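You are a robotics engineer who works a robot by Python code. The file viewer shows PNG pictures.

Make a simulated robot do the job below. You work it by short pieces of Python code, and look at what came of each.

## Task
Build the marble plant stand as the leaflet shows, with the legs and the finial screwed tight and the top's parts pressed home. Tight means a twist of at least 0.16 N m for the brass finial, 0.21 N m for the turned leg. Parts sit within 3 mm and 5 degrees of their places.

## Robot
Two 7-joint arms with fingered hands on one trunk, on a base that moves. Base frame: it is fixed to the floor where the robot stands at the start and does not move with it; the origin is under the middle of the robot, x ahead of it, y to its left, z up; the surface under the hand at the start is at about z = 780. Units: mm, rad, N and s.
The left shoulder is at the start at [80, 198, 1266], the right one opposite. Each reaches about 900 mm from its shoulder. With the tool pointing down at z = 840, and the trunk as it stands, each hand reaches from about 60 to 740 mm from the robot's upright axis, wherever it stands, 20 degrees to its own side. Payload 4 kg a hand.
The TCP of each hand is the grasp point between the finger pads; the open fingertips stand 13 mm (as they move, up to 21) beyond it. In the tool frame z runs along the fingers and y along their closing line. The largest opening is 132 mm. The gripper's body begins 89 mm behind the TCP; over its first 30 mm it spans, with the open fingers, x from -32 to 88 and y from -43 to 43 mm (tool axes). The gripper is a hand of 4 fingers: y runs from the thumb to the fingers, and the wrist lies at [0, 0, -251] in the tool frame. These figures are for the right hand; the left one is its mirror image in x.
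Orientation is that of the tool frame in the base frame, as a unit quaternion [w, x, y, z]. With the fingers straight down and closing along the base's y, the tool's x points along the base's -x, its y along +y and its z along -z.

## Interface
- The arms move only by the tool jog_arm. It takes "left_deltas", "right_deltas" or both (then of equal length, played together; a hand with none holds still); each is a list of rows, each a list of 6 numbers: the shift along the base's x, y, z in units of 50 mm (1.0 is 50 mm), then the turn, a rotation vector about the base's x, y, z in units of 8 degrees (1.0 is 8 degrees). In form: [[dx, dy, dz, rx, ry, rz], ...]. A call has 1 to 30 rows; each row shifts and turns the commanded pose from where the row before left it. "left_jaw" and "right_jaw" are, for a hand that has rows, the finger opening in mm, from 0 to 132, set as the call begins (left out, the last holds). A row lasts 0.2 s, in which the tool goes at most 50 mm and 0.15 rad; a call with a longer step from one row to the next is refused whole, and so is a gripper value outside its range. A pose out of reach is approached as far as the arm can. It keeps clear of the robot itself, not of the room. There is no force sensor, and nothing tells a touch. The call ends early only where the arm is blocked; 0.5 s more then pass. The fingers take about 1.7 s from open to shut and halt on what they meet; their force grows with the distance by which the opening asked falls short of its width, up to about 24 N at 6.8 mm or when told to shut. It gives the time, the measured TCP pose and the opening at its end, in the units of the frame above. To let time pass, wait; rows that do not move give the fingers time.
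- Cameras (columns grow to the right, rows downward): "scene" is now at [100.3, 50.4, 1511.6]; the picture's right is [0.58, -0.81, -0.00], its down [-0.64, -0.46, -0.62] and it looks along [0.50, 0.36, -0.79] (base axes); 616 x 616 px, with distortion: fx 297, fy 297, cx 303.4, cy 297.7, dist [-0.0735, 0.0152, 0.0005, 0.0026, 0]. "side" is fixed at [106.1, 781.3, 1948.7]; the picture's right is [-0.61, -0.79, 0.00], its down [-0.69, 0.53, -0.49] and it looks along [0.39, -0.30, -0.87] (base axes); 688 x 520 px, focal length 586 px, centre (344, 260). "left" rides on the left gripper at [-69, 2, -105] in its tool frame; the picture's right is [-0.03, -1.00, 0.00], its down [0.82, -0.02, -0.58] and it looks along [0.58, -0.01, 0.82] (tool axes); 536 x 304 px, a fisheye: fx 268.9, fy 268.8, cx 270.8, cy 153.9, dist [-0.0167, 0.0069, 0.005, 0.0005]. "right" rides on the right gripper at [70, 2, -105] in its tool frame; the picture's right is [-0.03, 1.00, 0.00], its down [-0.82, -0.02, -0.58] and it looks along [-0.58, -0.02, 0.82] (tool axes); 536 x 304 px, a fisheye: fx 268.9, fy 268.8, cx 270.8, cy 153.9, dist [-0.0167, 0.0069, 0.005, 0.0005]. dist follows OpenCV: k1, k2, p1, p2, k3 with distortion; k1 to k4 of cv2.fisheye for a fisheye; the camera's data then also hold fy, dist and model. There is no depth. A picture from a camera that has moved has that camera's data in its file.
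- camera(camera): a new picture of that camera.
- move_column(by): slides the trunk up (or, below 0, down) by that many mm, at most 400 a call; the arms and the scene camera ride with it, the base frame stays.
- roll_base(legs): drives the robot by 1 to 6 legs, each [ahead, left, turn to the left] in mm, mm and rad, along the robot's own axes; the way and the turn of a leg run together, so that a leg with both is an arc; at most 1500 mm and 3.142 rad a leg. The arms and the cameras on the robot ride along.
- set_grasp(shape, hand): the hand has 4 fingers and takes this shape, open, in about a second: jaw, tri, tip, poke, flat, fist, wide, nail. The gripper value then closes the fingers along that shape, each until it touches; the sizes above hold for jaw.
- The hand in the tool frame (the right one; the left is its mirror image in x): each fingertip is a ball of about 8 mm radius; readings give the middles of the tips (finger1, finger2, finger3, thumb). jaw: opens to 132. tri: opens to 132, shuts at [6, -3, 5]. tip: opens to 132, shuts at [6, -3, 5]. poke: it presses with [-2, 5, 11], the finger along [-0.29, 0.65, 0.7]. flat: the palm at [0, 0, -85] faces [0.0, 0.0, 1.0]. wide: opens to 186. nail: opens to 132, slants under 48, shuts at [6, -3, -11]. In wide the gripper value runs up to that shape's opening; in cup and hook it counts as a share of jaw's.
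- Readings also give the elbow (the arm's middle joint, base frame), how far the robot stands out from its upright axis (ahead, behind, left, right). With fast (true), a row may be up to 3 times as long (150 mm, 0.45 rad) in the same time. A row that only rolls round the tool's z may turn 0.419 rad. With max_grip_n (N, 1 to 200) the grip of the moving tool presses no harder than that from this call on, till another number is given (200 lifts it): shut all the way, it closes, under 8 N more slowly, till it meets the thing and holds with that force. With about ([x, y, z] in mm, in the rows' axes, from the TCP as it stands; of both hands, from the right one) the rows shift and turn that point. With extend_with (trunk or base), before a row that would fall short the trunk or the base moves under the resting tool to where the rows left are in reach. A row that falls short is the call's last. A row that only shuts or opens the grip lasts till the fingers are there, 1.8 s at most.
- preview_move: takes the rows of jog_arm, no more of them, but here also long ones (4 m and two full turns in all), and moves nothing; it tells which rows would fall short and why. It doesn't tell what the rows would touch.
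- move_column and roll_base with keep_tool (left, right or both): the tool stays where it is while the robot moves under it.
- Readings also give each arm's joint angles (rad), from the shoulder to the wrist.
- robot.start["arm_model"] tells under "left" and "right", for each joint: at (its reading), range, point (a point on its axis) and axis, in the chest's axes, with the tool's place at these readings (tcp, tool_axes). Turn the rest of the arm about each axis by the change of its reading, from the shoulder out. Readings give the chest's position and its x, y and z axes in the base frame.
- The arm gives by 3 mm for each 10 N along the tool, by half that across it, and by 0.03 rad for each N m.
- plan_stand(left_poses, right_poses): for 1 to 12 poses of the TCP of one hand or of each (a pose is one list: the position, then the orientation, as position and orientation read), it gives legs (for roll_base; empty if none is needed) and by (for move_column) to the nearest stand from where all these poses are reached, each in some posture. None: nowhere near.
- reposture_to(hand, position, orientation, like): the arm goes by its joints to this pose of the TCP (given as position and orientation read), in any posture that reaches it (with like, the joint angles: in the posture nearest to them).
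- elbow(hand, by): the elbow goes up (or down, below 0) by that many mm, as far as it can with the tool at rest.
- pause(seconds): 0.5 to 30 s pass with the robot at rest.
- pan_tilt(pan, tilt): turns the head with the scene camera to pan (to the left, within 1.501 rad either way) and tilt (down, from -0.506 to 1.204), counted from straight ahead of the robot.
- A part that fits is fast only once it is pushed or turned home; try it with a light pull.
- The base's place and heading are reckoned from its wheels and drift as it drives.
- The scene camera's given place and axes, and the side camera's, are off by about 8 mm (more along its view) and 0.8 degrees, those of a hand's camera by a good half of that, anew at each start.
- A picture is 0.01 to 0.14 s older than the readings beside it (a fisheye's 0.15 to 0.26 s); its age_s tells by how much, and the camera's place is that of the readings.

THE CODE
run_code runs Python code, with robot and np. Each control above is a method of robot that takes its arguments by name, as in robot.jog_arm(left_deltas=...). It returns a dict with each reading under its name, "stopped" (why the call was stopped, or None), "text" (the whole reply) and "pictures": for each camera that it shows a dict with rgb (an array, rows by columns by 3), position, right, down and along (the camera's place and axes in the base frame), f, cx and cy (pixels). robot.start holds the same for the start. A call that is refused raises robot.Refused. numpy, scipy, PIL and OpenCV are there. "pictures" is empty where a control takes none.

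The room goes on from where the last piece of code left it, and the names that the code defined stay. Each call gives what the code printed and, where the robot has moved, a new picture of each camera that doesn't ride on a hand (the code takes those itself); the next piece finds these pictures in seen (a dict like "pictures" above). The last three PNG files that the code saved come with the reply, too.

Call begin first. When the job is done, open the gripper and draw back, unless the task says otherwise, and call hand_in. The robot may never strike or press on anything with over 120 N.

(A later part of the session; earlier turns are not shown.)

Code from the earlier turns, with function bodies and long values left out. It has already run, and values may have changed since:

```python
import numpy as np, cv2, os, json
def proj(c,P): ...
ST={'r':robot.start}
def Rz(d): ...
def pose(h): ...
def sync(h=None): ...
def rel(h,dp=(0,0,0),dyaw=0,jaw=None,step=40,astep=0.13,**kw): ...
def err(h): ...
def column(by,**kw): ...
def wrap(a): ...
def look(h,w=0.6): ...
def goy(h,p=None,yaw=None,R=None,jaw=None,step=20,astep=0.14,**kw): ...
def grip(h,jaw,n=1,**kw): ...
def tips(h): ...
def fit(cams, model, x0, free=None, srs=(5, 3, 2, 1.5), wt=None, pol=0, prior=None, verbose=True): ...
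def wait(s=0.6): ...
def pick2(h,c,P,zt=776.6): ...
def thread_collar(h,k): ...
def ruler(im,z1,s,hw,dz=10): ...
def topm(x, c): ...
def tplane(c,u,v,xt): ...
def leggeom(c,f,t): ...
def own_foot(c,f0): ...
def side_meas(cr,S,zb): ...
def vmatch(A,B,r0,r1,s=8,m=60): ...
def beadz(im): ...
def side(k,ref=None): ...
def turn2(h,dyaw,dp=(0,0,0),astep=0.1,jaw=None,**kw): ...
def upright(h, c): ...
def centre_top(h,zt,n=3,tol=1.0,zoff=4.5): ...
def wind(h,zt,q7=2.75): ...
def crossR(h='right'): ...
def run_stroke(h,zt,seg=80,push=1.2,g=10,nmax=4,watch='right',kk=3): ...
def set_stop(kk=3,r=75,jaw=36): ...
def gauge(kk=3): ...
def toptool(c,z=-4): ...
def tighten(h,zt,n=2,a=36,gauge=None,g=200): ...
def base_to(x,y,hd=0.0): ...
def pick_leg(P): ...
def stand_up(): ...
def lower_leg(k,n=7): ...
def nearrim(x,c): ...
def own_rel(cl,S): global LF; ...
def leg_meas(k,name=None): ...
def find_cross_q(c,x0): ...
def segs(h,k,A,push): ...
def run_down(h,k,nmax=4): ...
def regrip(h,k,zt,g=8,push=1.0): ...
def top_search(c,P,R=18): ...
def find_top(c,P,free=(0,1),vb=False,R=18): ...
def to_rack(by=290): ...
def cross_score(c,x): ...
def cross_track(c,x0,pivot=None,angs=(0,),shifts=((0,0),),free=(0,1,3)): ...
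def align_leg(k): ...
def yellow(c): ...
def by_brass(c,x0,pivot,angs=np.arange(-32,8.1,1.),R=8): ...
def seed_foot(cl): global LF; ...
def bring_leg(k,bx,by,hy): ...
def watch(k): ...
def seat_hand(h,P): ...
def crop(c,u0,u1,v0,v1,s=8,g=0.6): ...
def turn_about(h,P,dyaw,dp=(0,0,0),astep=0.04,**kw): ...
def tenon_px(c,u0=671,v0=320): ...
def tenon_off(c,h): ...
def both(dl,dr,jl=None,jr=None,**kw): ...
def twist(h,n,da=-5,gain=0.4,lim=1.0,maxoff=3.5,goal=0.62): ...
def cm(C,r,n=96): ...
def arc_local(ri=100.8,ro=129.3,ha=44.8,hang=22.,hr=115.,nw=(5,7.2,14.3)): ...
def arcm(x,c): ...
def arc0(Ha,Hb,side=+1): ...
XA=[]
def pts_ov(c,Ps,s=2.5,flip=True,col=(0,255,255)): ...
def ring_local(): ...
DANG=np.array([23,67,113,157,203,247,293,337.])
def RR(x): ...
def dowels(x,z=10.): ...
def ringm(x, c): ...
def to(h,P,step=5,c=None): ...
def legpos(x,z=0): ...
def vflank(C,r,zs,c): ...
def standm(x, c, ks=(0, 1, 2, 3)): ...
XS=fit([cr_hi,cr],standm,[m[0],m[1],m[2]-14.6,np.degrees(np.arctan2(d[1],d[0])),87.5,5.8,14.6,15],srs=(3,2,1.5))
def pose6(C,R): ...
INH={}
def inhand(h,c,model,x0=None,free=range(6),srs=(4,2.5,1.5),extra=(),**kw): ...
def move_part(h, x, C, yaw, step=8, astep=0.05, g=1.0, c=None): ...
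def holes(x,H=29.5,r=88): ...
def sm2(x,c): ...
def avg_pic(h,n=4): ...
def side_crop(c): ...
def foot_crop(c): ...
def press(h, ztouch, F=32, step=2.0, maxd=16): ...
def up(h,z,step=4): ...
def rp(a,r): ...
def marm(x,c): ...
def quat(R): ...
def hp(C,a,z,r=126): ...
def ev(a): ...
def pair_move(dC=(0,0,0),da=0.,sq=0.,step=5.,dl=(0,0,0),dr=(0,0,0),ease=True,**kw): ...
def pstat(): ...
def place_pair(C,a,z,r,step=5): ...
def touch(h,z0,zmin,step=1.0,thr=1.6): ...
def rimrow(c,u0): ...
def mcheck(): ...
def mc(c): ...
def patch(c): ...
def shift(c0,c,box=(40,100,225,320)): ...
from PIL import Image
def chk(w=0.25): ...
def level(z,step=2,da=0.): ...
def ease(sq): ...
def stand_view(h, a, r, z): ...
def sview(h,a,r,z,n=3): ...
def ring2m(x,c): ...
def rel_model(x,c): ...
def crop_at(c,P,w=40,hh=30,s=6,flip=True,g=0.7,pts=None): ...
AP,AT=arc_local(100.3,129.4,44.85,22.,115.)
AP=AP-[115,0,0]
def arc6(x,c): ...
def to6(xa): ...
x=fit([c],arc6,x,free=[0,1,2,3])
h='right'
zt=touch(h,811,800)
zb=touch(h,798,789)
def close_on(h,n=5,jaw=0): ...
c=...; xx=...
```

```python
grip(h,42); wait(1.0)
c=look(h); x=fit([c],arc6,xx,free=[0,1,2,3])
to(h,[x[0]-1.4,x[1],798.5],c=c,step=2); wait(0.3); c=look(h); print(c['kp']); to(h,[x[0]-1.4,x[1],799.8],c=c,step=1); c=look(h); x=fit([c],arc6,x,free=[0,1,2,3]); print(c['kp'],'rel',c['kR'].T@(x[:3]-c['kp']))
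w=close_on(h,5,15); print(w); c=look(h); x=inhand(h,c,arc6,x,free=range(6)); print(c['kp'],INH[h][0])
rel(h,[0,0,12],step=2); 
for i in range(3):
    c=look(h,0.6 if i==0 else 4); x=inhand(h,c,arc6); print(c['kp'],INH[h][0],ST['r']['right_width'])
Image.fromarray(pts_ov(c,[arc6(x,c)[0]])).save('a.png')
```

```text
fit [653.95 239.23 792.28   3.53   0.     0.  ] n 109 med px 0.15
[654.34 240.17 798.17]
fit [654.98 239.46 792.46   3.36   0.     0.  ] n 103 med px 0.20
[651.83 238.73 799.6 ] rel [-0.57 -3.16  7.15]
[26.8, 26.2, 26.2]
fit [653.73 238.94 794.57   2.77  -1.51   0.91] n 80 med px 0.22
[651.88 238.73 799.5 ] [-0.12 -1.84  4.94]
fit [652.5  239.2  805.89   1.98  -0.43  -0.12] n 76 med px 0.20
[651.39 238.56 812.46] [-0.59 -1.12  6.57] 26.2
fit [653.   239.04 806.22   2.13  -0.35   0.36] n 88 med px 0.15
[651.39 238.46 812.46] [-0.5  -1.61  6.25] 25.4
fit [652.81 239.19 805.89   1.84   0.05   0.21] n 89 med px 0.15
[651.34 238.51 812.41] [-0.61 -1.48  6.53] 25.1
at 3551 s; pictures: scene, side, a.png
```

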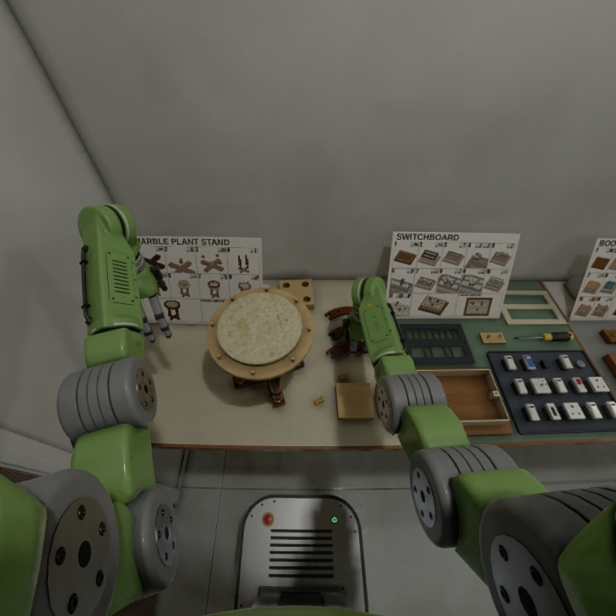

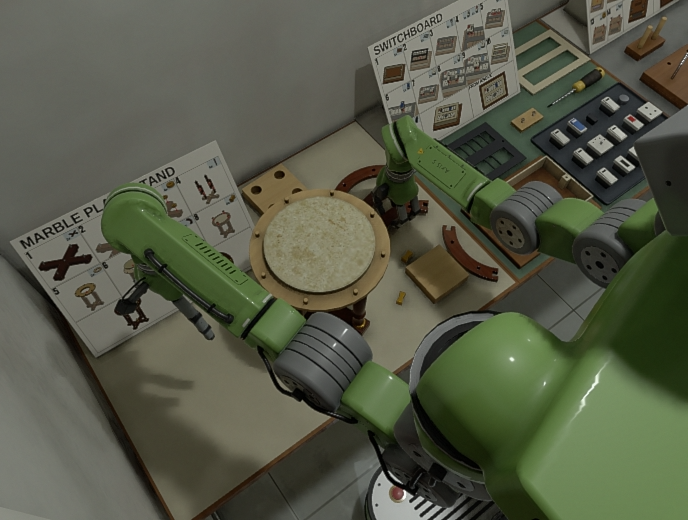

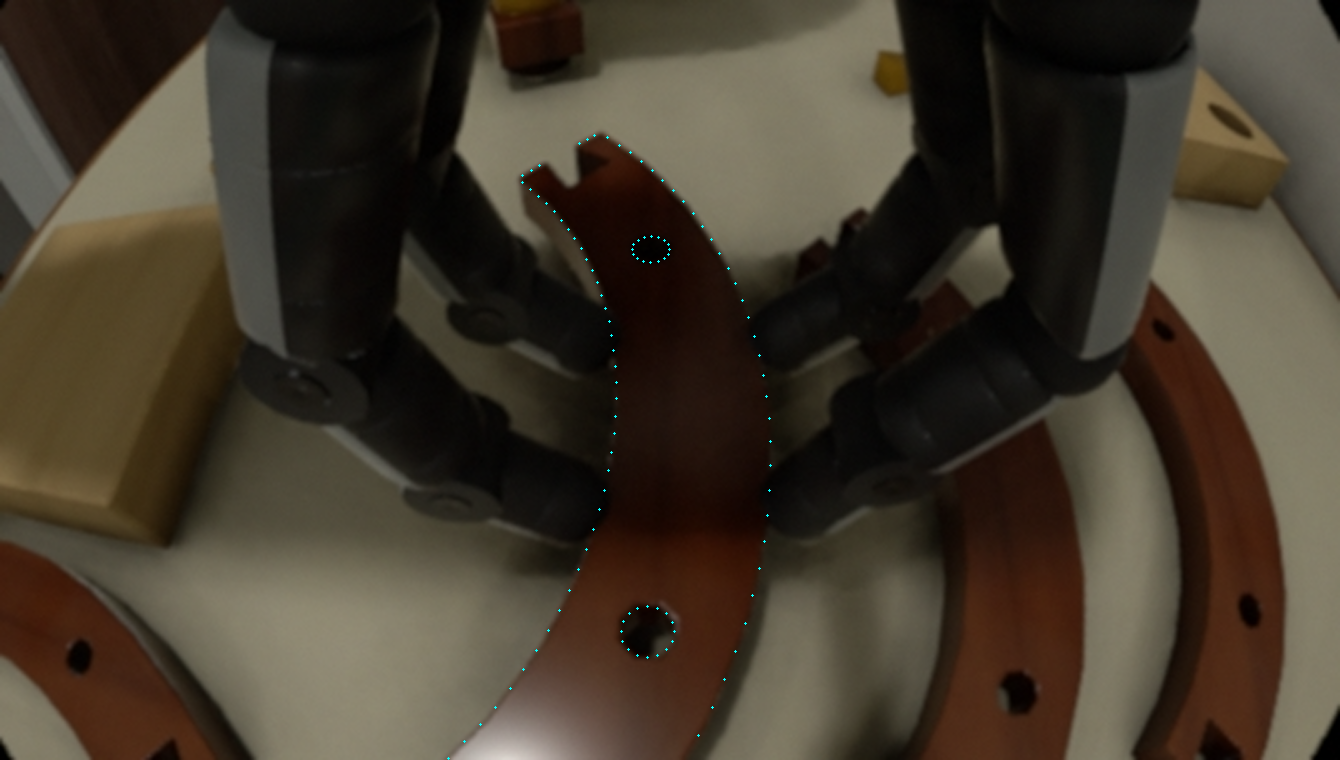

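```python
for i in range(4):
    wait(6); c=avg_pic(h,2); x=inhand(h,c,arc6,verbose=False); print(ST['r']['time_s'],np.round(INH[h][0],2),np.round(x[3:],2),ST['r']['right_width'],tips(h).tolist())
```

```text
3557.2 [-0.61 -1.5   6.58] [1.84 0.06 0.29] 25.1 [[18.5, 21.6, 4.7], [-18.7, 20.8, 5.1], [-18.0, -21.2, 5.0], [19.6, -20.2, 6.5]]
3563.2 [-0.58 -1.31  6.71] [ 1.95 -0.17  0.07] 24.5 [[18.5, 21.6, 4.7], [-18.7, 20.8, 5.1], [-18.0, -21.2, 5.0], [19.6, -20.2, 6.5]]
3569.2 [-0.56 -1.3   6.75] [ 2.06 -0.15 -0.01] 24.5 [[18.5, 21.6, 4.7], [-18.7, 20.8, 5.1], [-18.0, -21.2, 5.0], [19.6, -20.2, 6.5]]
3575.2 [-0.56 -1.43  5.94] [ 2.49 -0.84 -0.05] 26.5 [[18.5, 21.6, 4.7], [-18.7, 20.8, 5.1], [-18.0, -21.2, 5.0], [17.8, -20.1, 4.5]]
at 3575 s; pictures: scene, side
```

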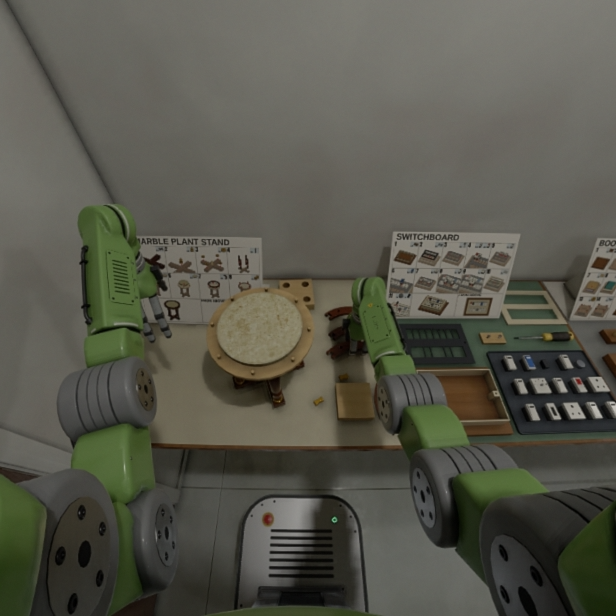

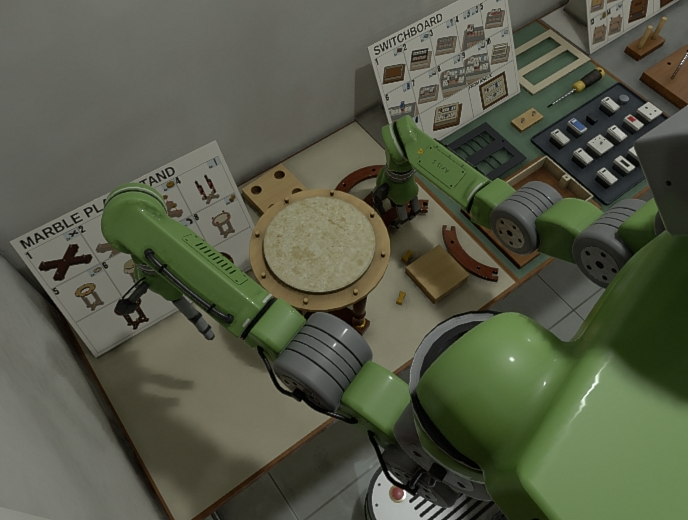

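```python
rel(h,[0,0,60],step=6); rel(h,[0,0,170],step=10)
column(50); wait(0.8); sync()
c=look(h); x=inhand(h,c,arc6); print(c['kp'],INH[h][0])
def arc_target(k,xs=None,dz=0):
    xs=XS if xs is None else xs; a=xs[3]+k; return np.array([*(np.array([xs[0],xs[1],xs[2]+14+dz])+115*ev(a)),a])
XS=np.array([558.8,502.8,1041.3,20.3,0,0])
T=arc_target(-45,dz=32); print(T)
move_part(h,x,[x[0],x[1],T[2]],x[3],step=8,c=c)
c=look(h); x=inhand(h,c,arc6); move_part(h,x,T[:3],T[3],step=9,c=c)
c=avg_pic(h,2) if wait(0.6) else None; x=inhand(h,c,arc6); print(c['kp'],INH[h][0])
Image.fromarray(pts_ov(c,[arc6(x,c)[0],ringm(XS,c)[0]])).save('a.png')
```

```text
fit [ 654.64  240.12 1086.49    2.28    0.04   -0.14] n 96 med px 0.22
[ 653.1   239.44 1093.05] [-0.61 -1.54  6.56]
[ 663.28  454.75 1087.3   -24.7 ]
fit [ 653.37  240.98 1087.64    2.71    0.21   -0.44] n 95 med px 0.22
fit [ 664.29  454.42 1089.15  -25.41   -0.75    0.21] n 89 med px 0.16
[ 663.45  454.39 1094.8 ] [-0.4  -0.8   5.64]
at 3592 s; pictures: scene, side, a.png
```

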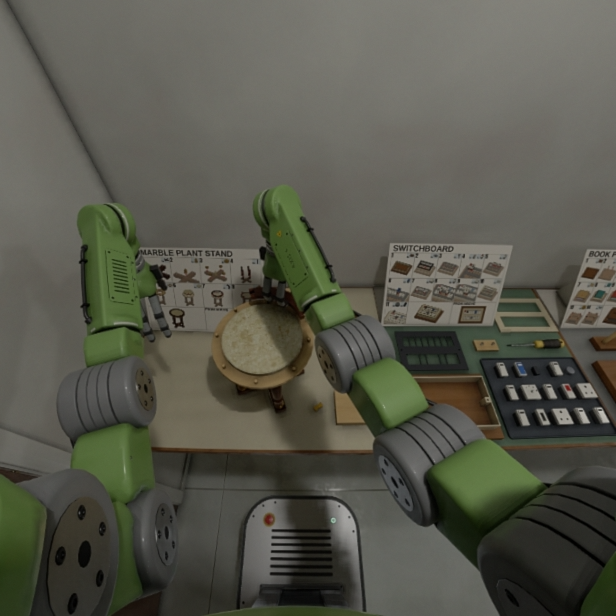

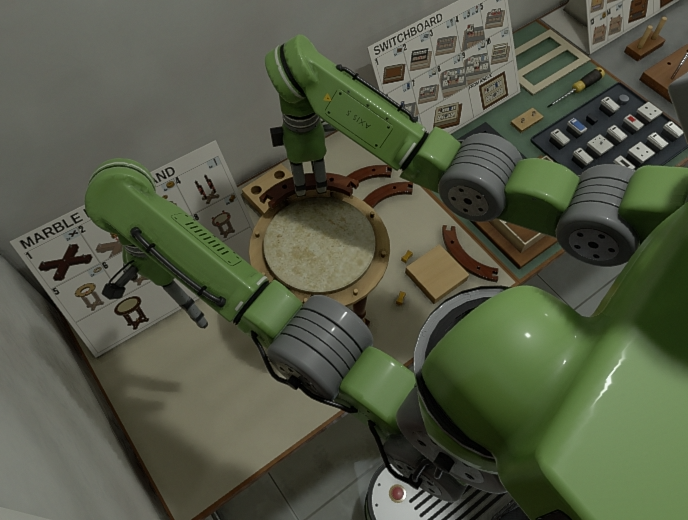

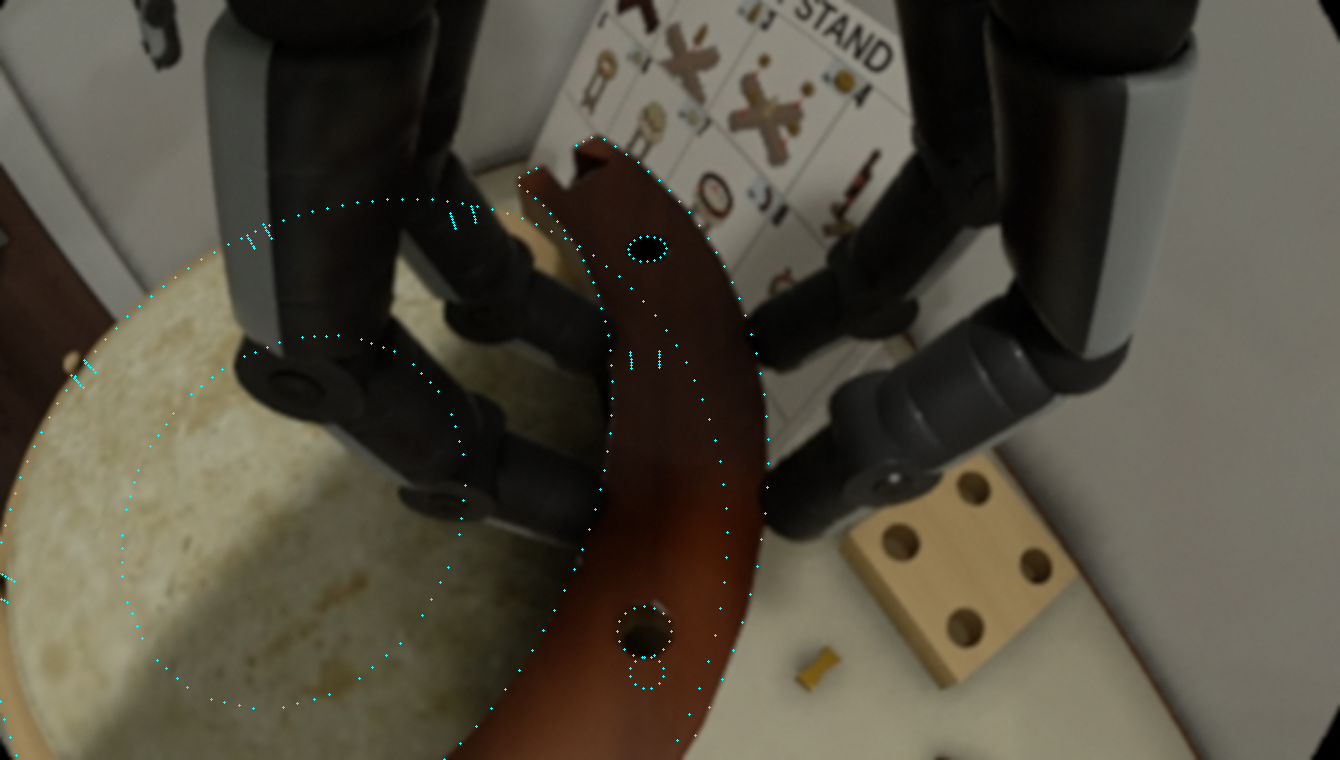

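```python
print(pose('left')[0]); goy('left',[597,740,1120],110,step=12); goy('left',[595,615,1120],112,step=10); wait(0.6)
cl=avg_pic('left',3); c=avg_pic('right',2); x=inhand('right',c,arc6)
Image.fromarray(pts_ov(cl,[arc6(x,cl)[0],ring2m(XS,cl)[0]])).save('a.png')
```

```text
[ 597.8  758.  1107.8]
fit [ 664.45  454.36 1088.06  -25.06    0.19    0.21] n 74 med px 0.15
at 3597 s; pictures: scene, side, a.png
```

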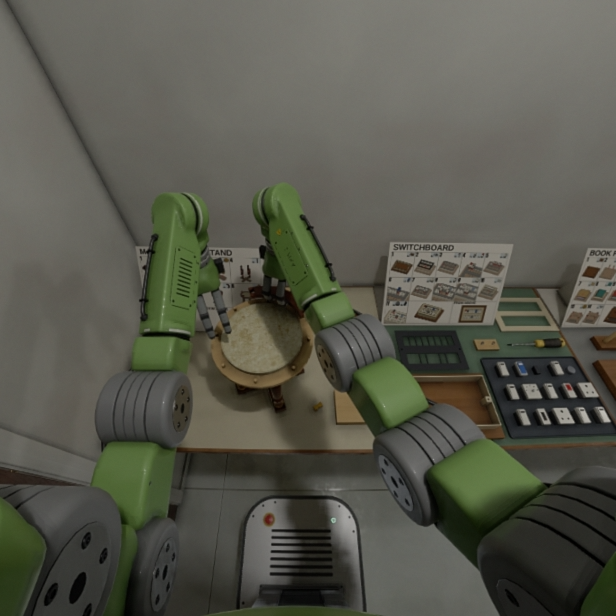

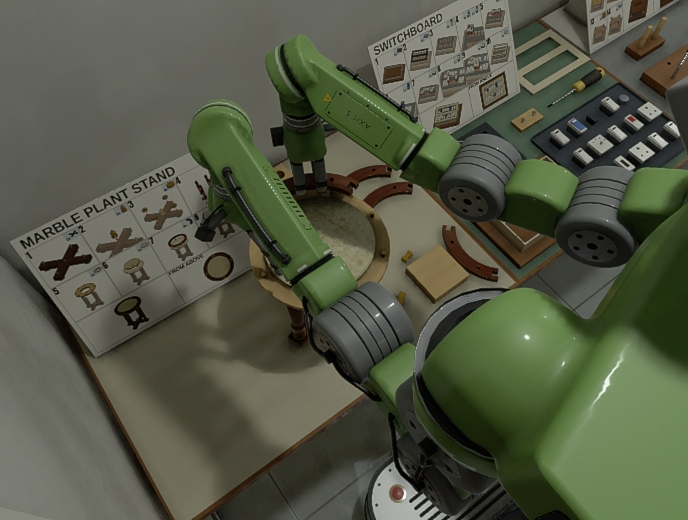

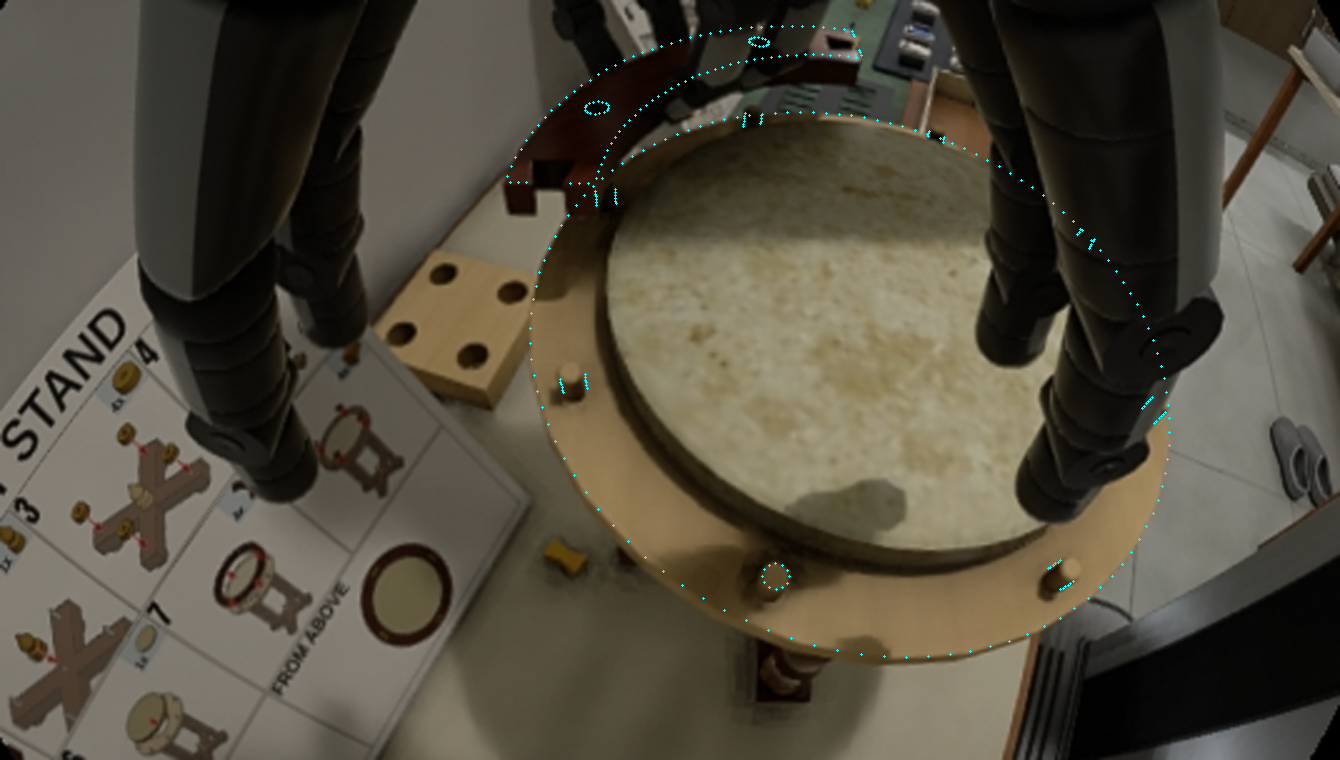

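```python
MOFF=np.array([-0.45,0.35,0])   # marble offset in the ring's axes
def in_arc(Q,xa,m=1.5):
    L=(Q-xa[:3])@RR(xa)+[115,0,0]; r=np.hypot(L[:,0],L[:,1]); a=np.degrees(np.arctan2(L[:,1],L[:,0]))
    return (r>100.3-m)&(r<129.4+m)&(np.abs(a)<45+m/2)
def hid_by_arc(P,c,xa,m=1.5):
    cp=np.array(c['position']); hid=np.zeros(len(P),bool)
    for dz in (0,-4,-9,-14):
        z=xa[2]+dz; t=(z-P[:,2])/(cp[2]-P[:,2]); Q=P+(cp-P)*t[:,None]; hid|=in_arc(Q,xa,m)&(t>-0.003)
    return hid
def banish(P,hid,c):
    P=P.copy(); P[hid]=np.array(c['position'])+1000*np.array(c['down'])+np.array(c['along']); return P
def top_local(c,x):
    cp=(np.array(c['position'])-x[:3])@RR(x); P=[];T=[];K=[]
    for k in range(24):
        e=ev(15*k); t=ev(15*k+90)
        for s in (-12,-6,0,6,12): P.append(126.2*e+s*t); T.append(t); K.append(0)
    for a in DANG:
        d=115*ev(a); v=cp-d; v[2]=0; steep=np.linalg.norm(v)/abs(cp[2])
        if steep<0.75:
            p,t=cm([d[0],d[1],10.],3.8,16); P+=list(p); T+=list(t); K+=[1]*len(p)
        if steep>0.35:
            w=np.cross([0,0,1],v); w/=np.linalg.norm(w)
            for s in (-1,1):
                for z in (1.5,3,4.5,6,7.5): P.append(d+s*3.9*w+[0,0,z]); T.append([0,0,1.]); K.append(1)
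    p,t=cm([MOFF[0],MOFF[1],14.],99.05,120); P+=list(p); T+=list(t); K+=[2]*len(p)
    return np.array(P),np.array(T,float),np.array(K)
PLACED=[]
def topm(x,c):
    x=np.array(x); key=c.setdefault('_tl',{})
    if 'v' not in key:
        P,T,K=top_local(c,x); R=RR(x); W=P@R.T+x[:3]; cp=np.array(c['position'])
        t=(x[2]+14-W[:,2])/(cp[2]-W[:,2]); Q=W+(cp-W)*t[:,None]; hid=(np.linalg.norm(Q[:,:2]-x[:2],axis=1)<101)&(K<2)
        for xa in c.get('arcs',[]): hid|=hid_by_arc(W,c,np.array(xa))
        for k in PLACED: hid|=hid_by_arc(W,c,np.r_[arc_target(k,x),0,0],0.3)&(K<2)
        P,T=P[~hid],T[~hid]
        for k in PLACED:
            Rk=Rz(k); sel=np.linalg.norm(AP[:,:2]+[115,0],axis=1)>102
            Pk=(AP[sel]+[115,0,14])@Rk.T; Tk=AT[sel]@Rk.T; hk=np.zeros(len(Pk),bool)
            for xa in c.get('arcs',[]): hk|=hid_by_arc(Pk@R.T+x[:3],c,np.array(xa))
            P=np.vstack([P,Pk[~hk]]); T=np.vstack([T,Tk[~hk]])
        key['v']=(P,T)
    P,T=key['v']; R=RR(x); return P@R.T+x[:3],T@R.T
cl['arcs']=[x]; xl=fit([cl],topm,XS,free=[0,1,2,3])
goy('left',[597,700,1120],110,step=12)
rel(h,-48*ev(-24.7),step=8); wait(0.6); c1=avg_pic(h,3); x1=inhand(h,c1,arc6); c1['arcs']=[x1]; xs1=fit([c1],topm,XS,free=[0,1,2,3])
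rel(h,-40*ev(-24.7),step=8); wait(0.6); c2=avg_pic(h,3); x2=inhand(h,c2,arc6); c2['arcs']=[x2]; xs2=fit([c2],topm,XS,free=[0,1,2,3])
Image.fromarray(np.vstack([pts_ov(c1,[topm(xs1,c1)[0]]),pts_ov(c2,[topm(xs2,c2)[0]])])).save('a.png')
```

```text
fit [ 559.12  503.31 1041.46   20.33    0.      0.  ] n 202 med px 0.22
fit [ 620.23  471.25 1089.54  -25.09   -0.58   -0.01] n 89 med px 0.17
fit [ 558.76  502.06 1042.49   20.26    0.      0.  ] n 120 med px 0.23
fit [ 584.36  488.45 1087.91  -25.11   -0.12    0.48] n 68 med px 0.14
fit [ 558.24  501.96 1041.48   20.25    0.      0.  ] n 132 med px 0.20
at 3604 s; pictures: scene, side, a.png
```

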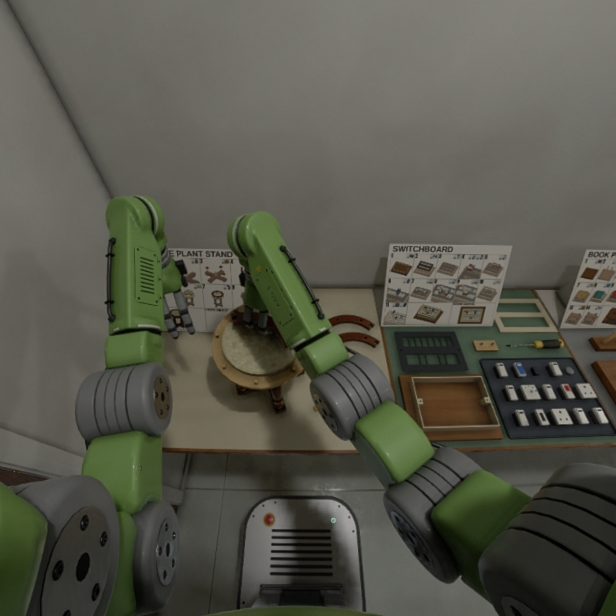

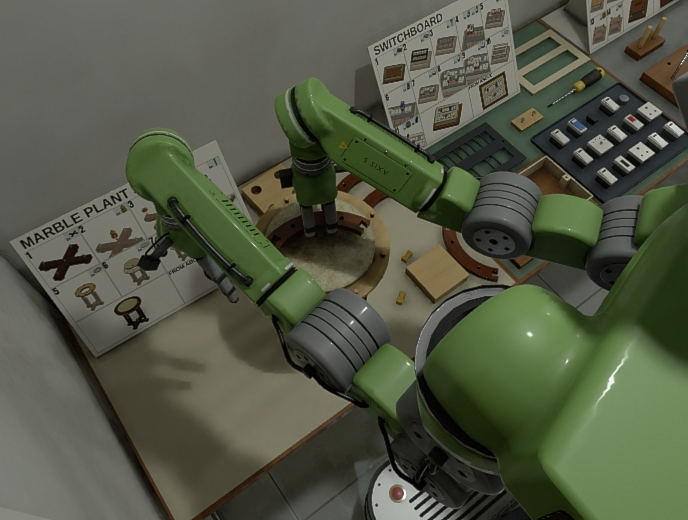

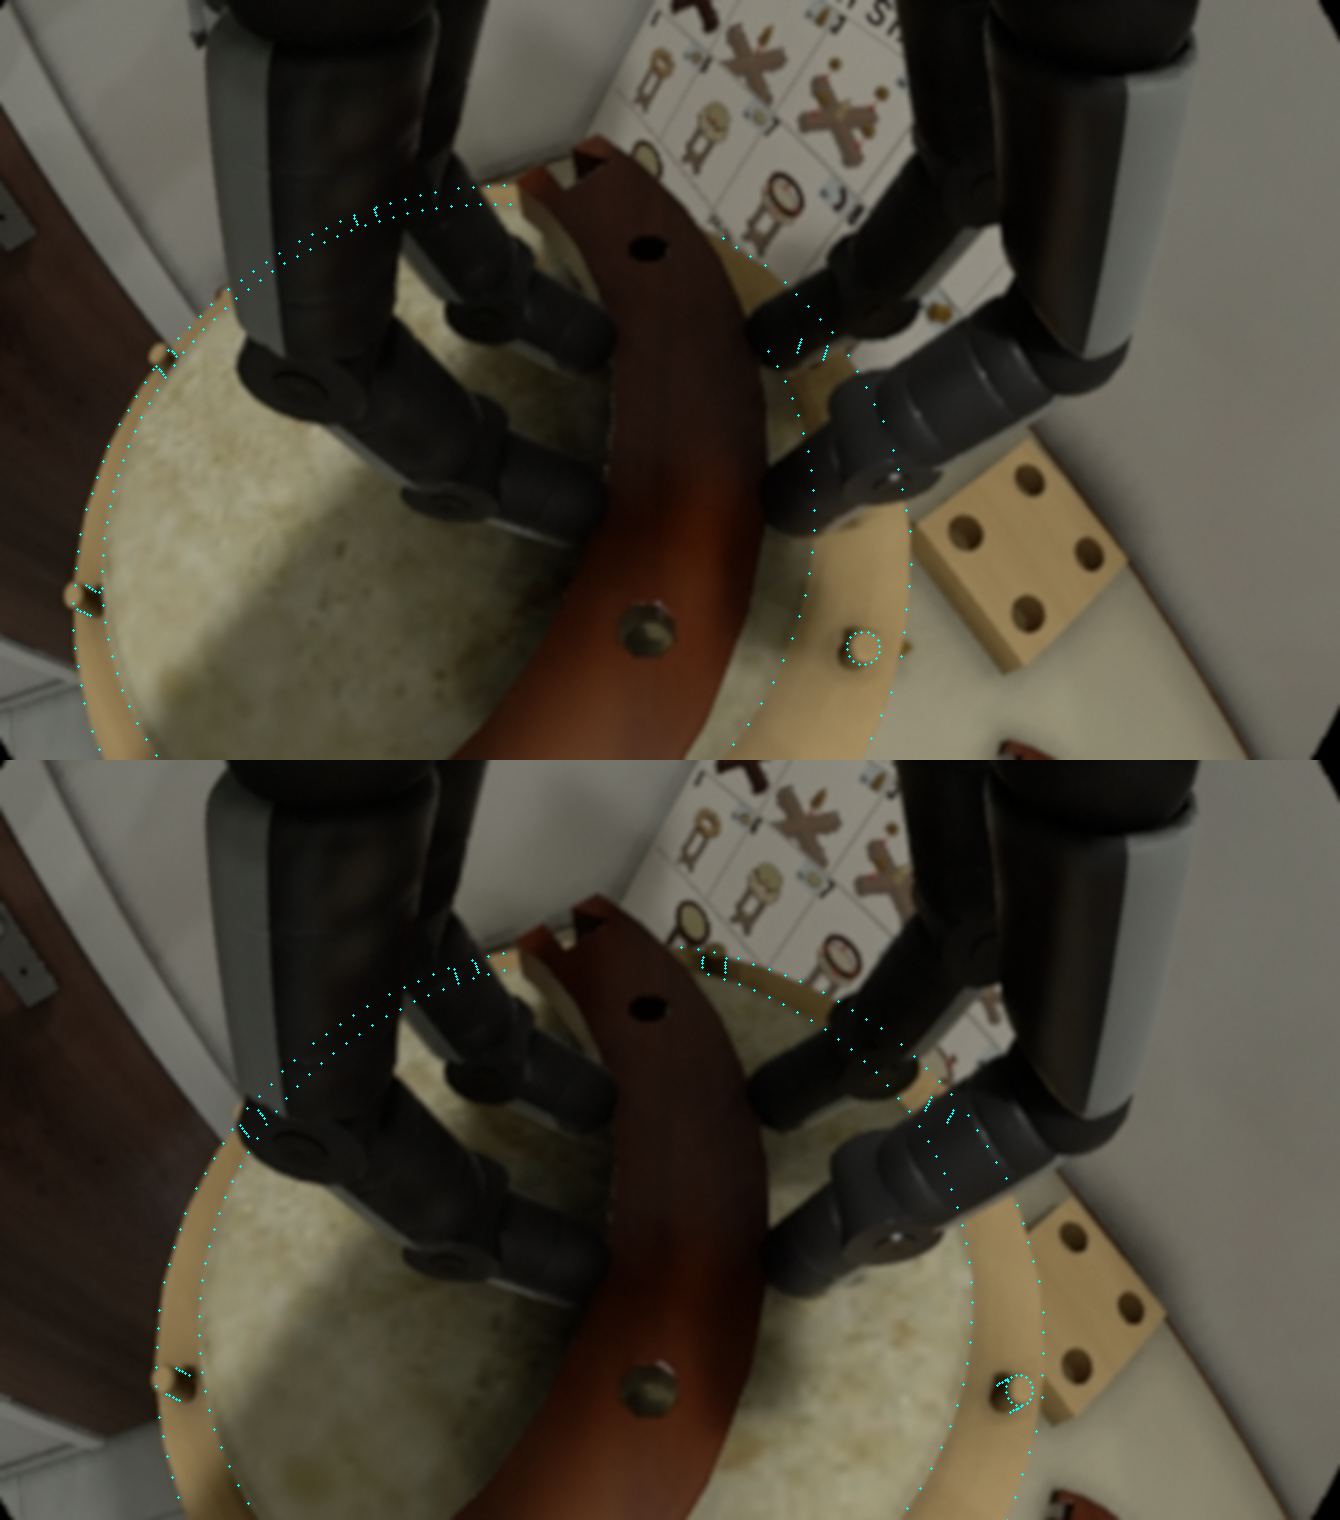

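```python
XSR=np.array([558.5,502.0,1041.9,20.25,0,0])
def arc_inhand(h,c,prior=(3,3,1.0,2,0.7,0.7),**kw): return inhand(h,c,arc6,prior=prior,**kw)
def rel_arc(x,k,xs):
    T=arc_target(k,xs); d=Rz(-T[3])@(x[:3]-T[:3]); tl=Rz(-T[3])@[x[4],x[5],0]
    return np.round(np.r_[d,wrap(x[3]-T[3]),tl[:2]],2)
def hover(h,k,dz,xs,step=4,n=2,dr=0.,dt=0.,g=1.):
    for i in range(n):
        c=look(h); x=arc_inhand(h,c,verbose=False); T=arc_target(k,xs,dz); C=T[:3]+dr*ev(T[3])+dt*ev(T[3]+90)
        move_part(h,x,C,T[3],step=step,c=c,g=g)
    wait(0.6); c=avg_pic(h,3); x=arc_inhand(h,c,verbose=False); print('arc vs place [r,t,z,yaw,tilt r,tilt t]',rel_arc(x,k,xs),'inhand',np.round(INH[h][0],1)); return c,x
c,x=hover(h,-45,28,XSR,step=8,n=1)
c,x=hover(h,-45,18,XSR,step=3,n=2)
goy('left',[600,610,1120],112,step=10); wait(0.6); cl=avg_pic('left',3); cl['arcs']=[x]; xl=fit([cl],topm,XS,free=[0,1,2,3])
c=avg_pic(h,4); x=arc_inhand(h,c); print(rel_arc(x,-45,XSR))
xa=x.copy(); xa[:3]+=xl[:3]-XSR[:3]
Image.fromarray(np.vstack([pts_ov(c,[arc6(x,c)[0],dowels(XSR)]),crop_at(cl,xa[:3],134,60,5,pts=np.vstack([arc6(xa,cl)[0],arc6(xa-[0,0,14,0,0,0],cl)[0]]),g=0.5)])).save('a.png')
```

```text
arc vs place [r,t,z,yaw,tilt r,tilt t] [-1.01  0.72 28.24  0.2  -0.44 -0.4 ] inhand [-0.6 -1.3  6.4]
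arc vs place [r,t,z,yaw,tilt r,tilt t] [-0.09 -0.01 17.84 -0.24 -0.12 -0.43] inhand [-0.5 -1.1  5.9]
fit [ 559.24  502.43 1040.86   20.36    0.      0.  ] n 201 med px 0.25
fit [ 662.59  453.74 1073.29  -25.15   -0.08   -0.01] n 68 med px 0.15
[-0.27 -0.25 17.39 -0.4  -0.07 -0.04]
at 3614 s; pictures: scene, side, a.png
```

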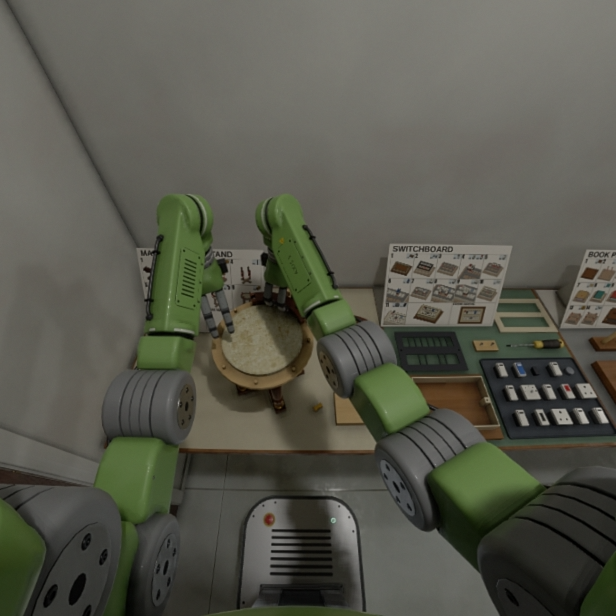

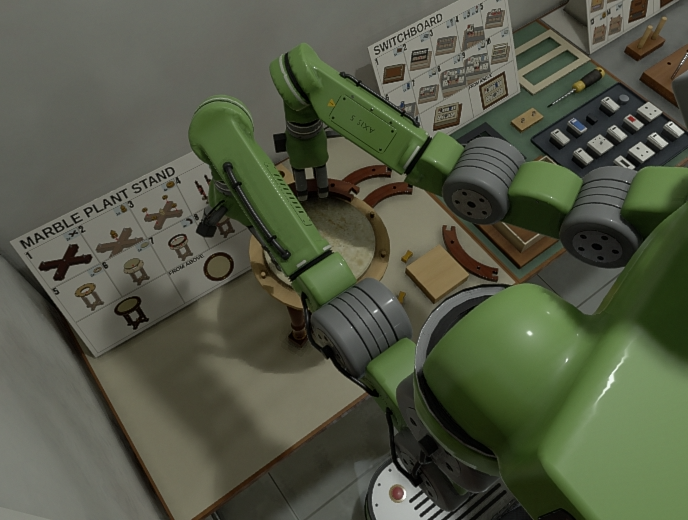

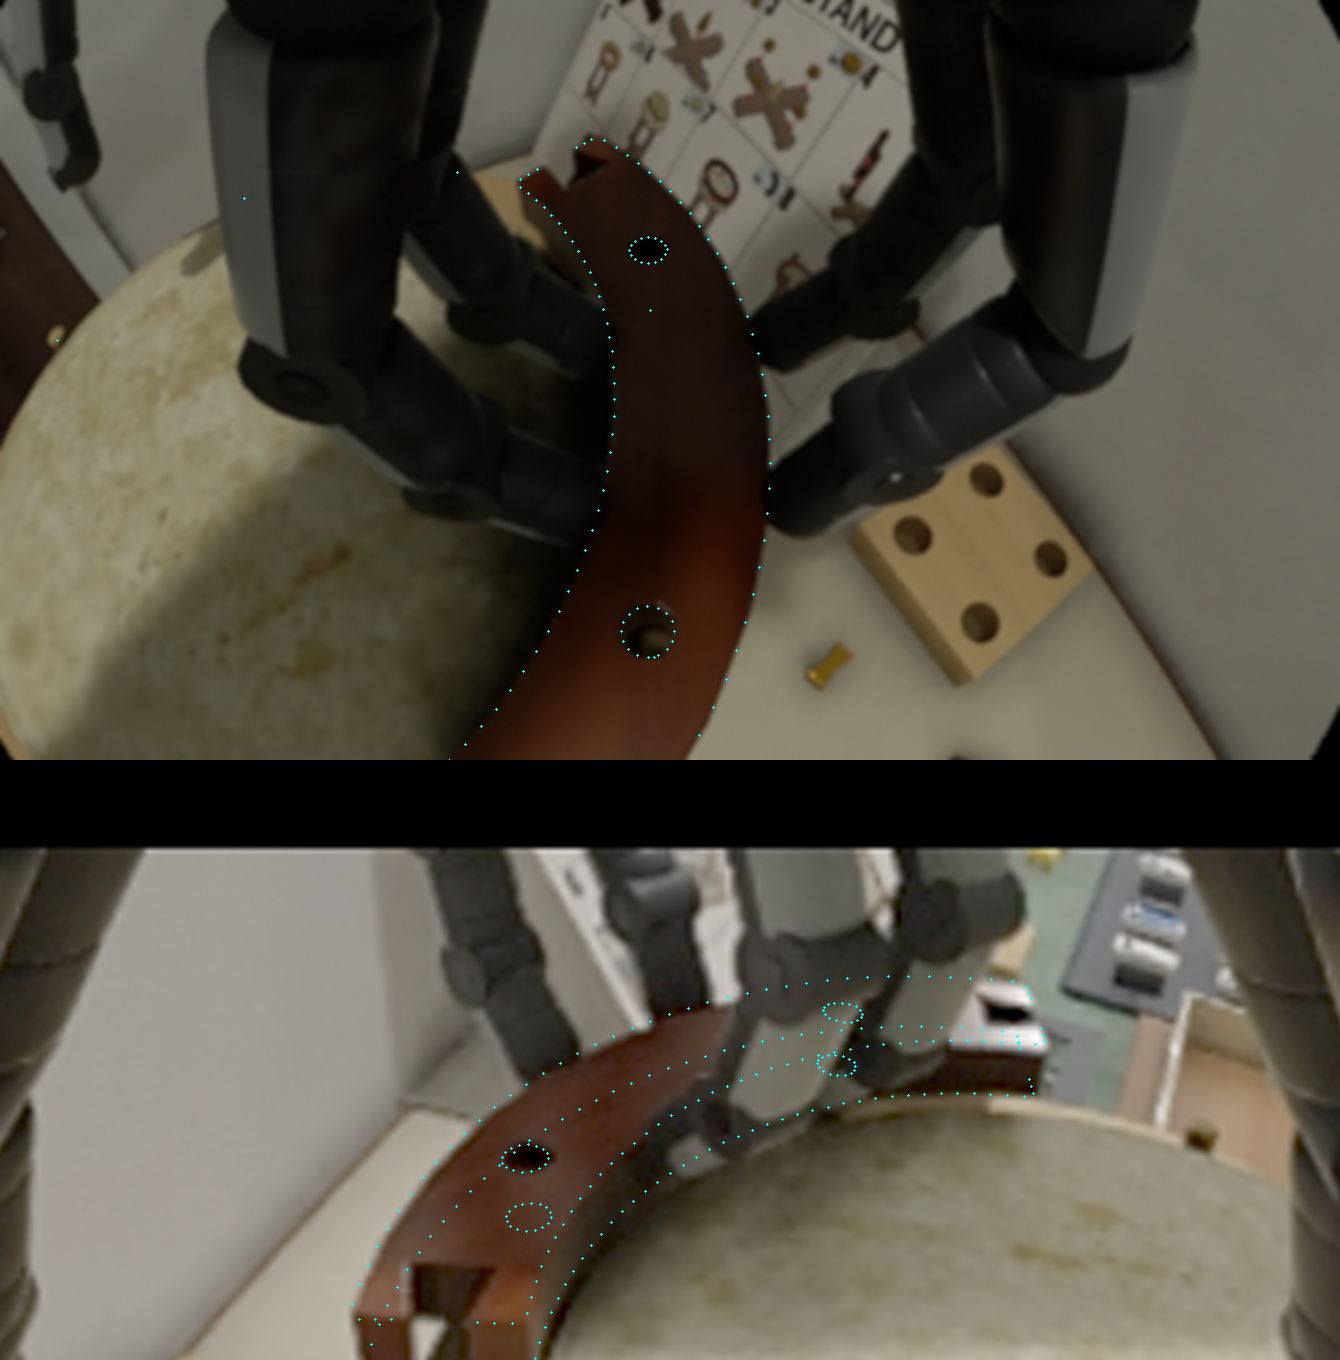

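```python
c,x=hover(h,-45,12.5,XSR,step=1.5,n=1,dr=0.2)
c,x=hover(h,-45,11.5,XSR,step=1,n=1)
e0=err(h)[2]
for i in range(5):
    rel(h,[0,0,-1.2],step=0.6); c=look(h,0.4); x=arc_inhand(h,c,verbose=False); print(np.round(c['kp'],1),'lag %.1f'%(err(h)[2]-e0),rel_arc(x,-45,XSR),np.round(INH[h][0],1),ST['r']['right_width'])
    if err(h)[2]-e0>1.8: break
cl=avg_pic('left',3); c=avg_pic(h,3); xa=x.copy(); xa[:3]+=xl[:3]-XSR[:3]
Image.fromarray(np.vstack([pts_ov(c,[arc6(x,c)[0],dowels(XSR)]),crop_at(cl,xa[:3],134,60,5,pts=np.vstack([arc6(xa,cl)[0]]),g=0.5)])).save('a.png')
```

```text
arc vs place [r,t,z,yaw,tilt r,tilt t] [ 0.82  0.58 12.41 -0.27 -0.73  0.11] inhand [-0.8 -1.3  6.3]
arc vs place [r,t,z,yaw,tilt r,tilt t] [-0.31  0.32 10.39  0.1  -0.41 -0.13] inhand [-0.7 -1.4  6. ]
[ 662.1  454.4 1071.8] lag 1.7 [ 0.26  1.07  9.35  0.21 -0.22  0.18] [-1.  -1.3  6.5] 26.2
[ 661.9  454.5 1071.3] lag 2.4 [0.2  0.99 9.08 0.19 0.01 0.05] [-0.8 -1.4  6.3] 26.8
at 3622 s; pictures: scene, side, a.png
```

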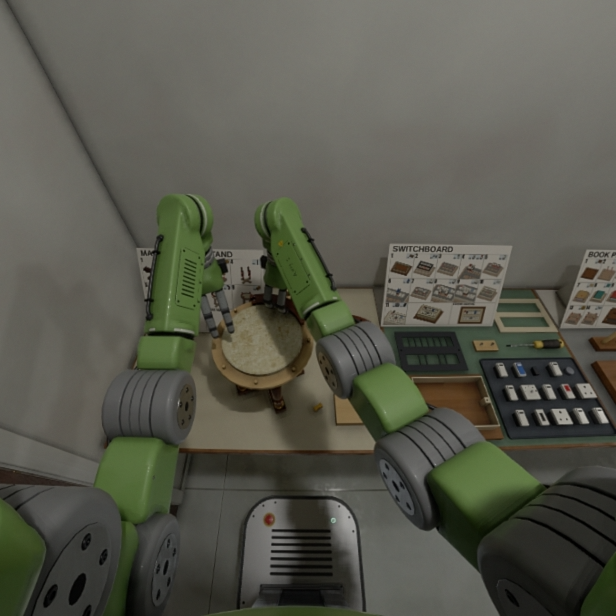

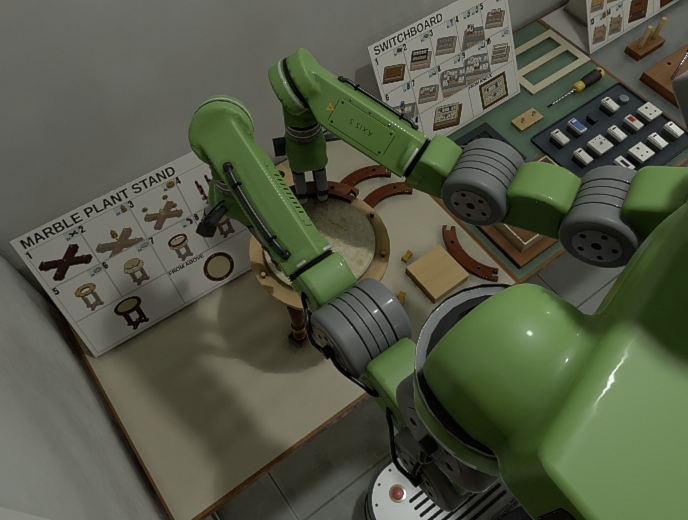

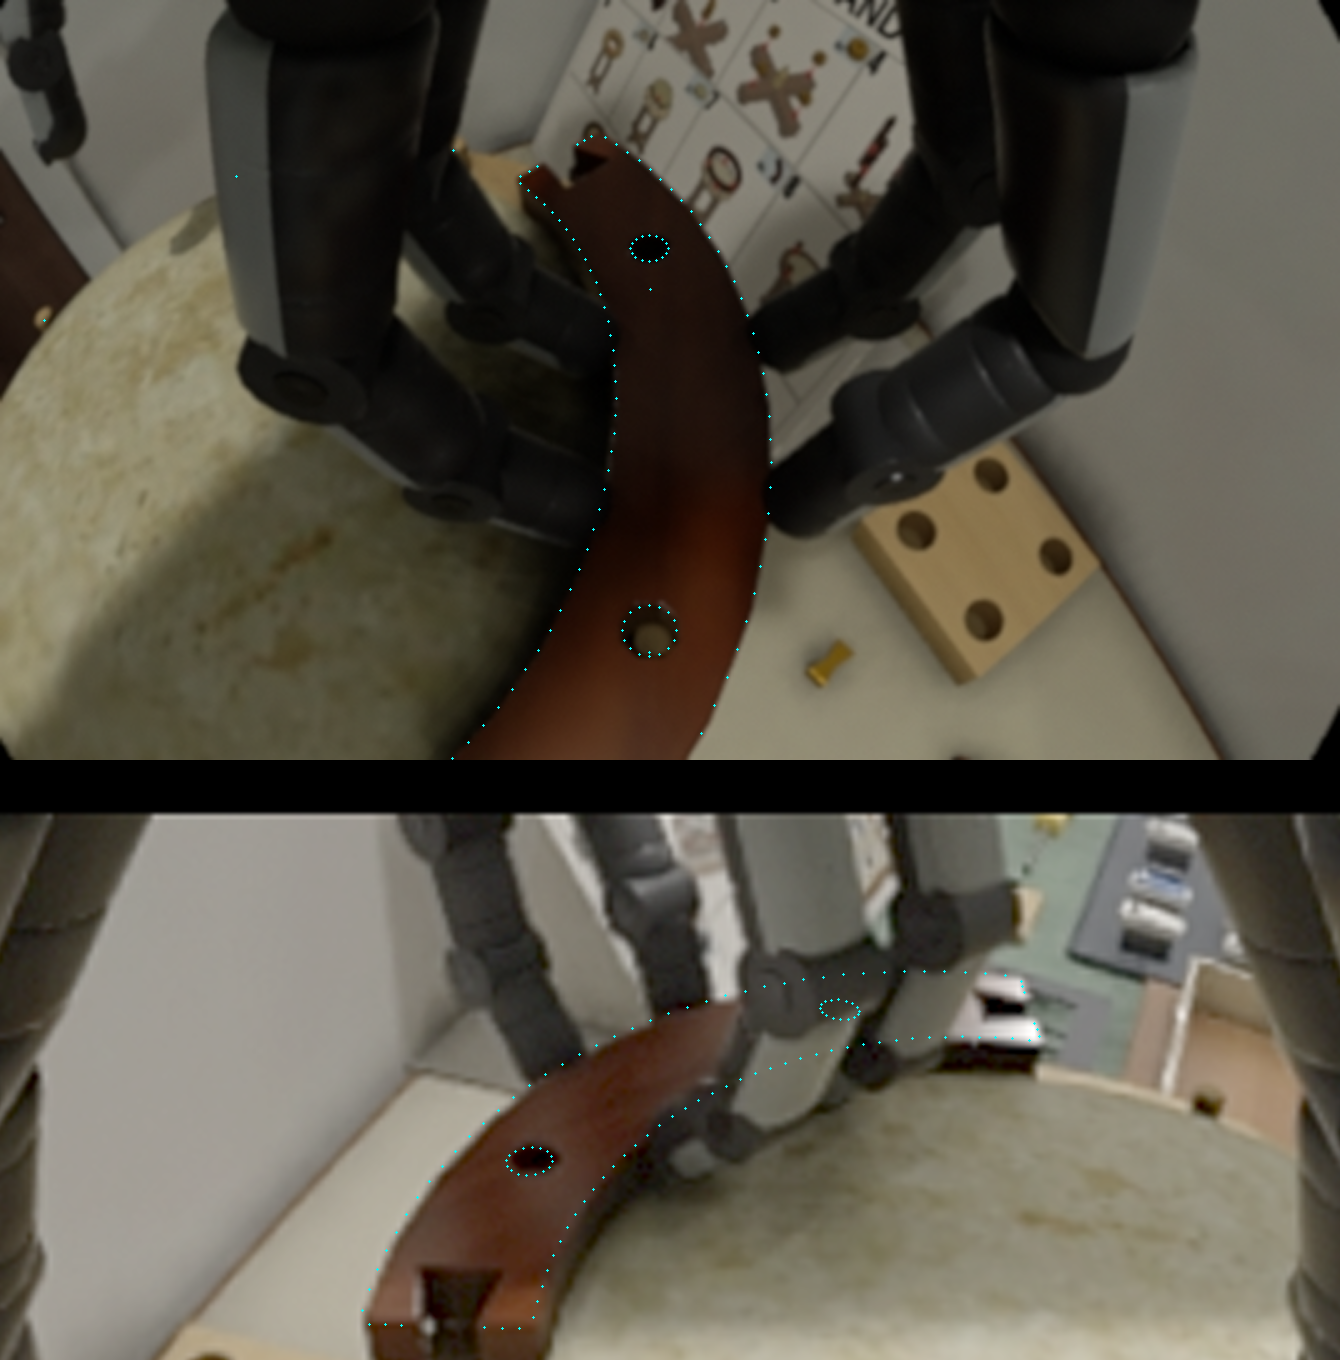

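```python
def hole_zoom(c,x,xs,k,near=-1):
    R=RR(x); Hc=R@(115*ev(22*near)-[115,0,0])+x[:3]; D=np.array([*xs[:2],xs[2]+10])+115*ev(xs[3]+k+22*near)
    cc=dict(c); f=c['rgb'].astype(float); u,v=proj(c,Hc[None])[0]; sub=f[int(v)-8:int(v)+9,int(u)-8:int(u)+9]; cc['rgb']=np.clip(f*(200/np.percentile(sub.max(2),98)),0,255).astype(np.uint8)
    pts=np.vstack([cm(Hc,4.3,40)[0],cm(Hc-14*R[:,2],4.3,20)[0],cm(D,3.6,60)[0]])
    return np.hstack([crop_at(cc,Hc,18,18,16,g=0.8),crop_at(cc,Hc,18,18,16,g=0.8,pts=pts)])
c=avg_pic(h,8); x=arc_inhand(h,c); print(rel_arc(x,-45,XSR))
Image.fromarray(hole_zoom(c,x,XSR,-45)).save('a.png')
```

```text
fit [ 663.49  454.65 1065.09  -24.53   -0.04   -0.12] n 66 med px 0.19
[ 0.17  0.96  9.19  0.22  0.01 -0.12]
at 3622 s; pictures: a.png
```

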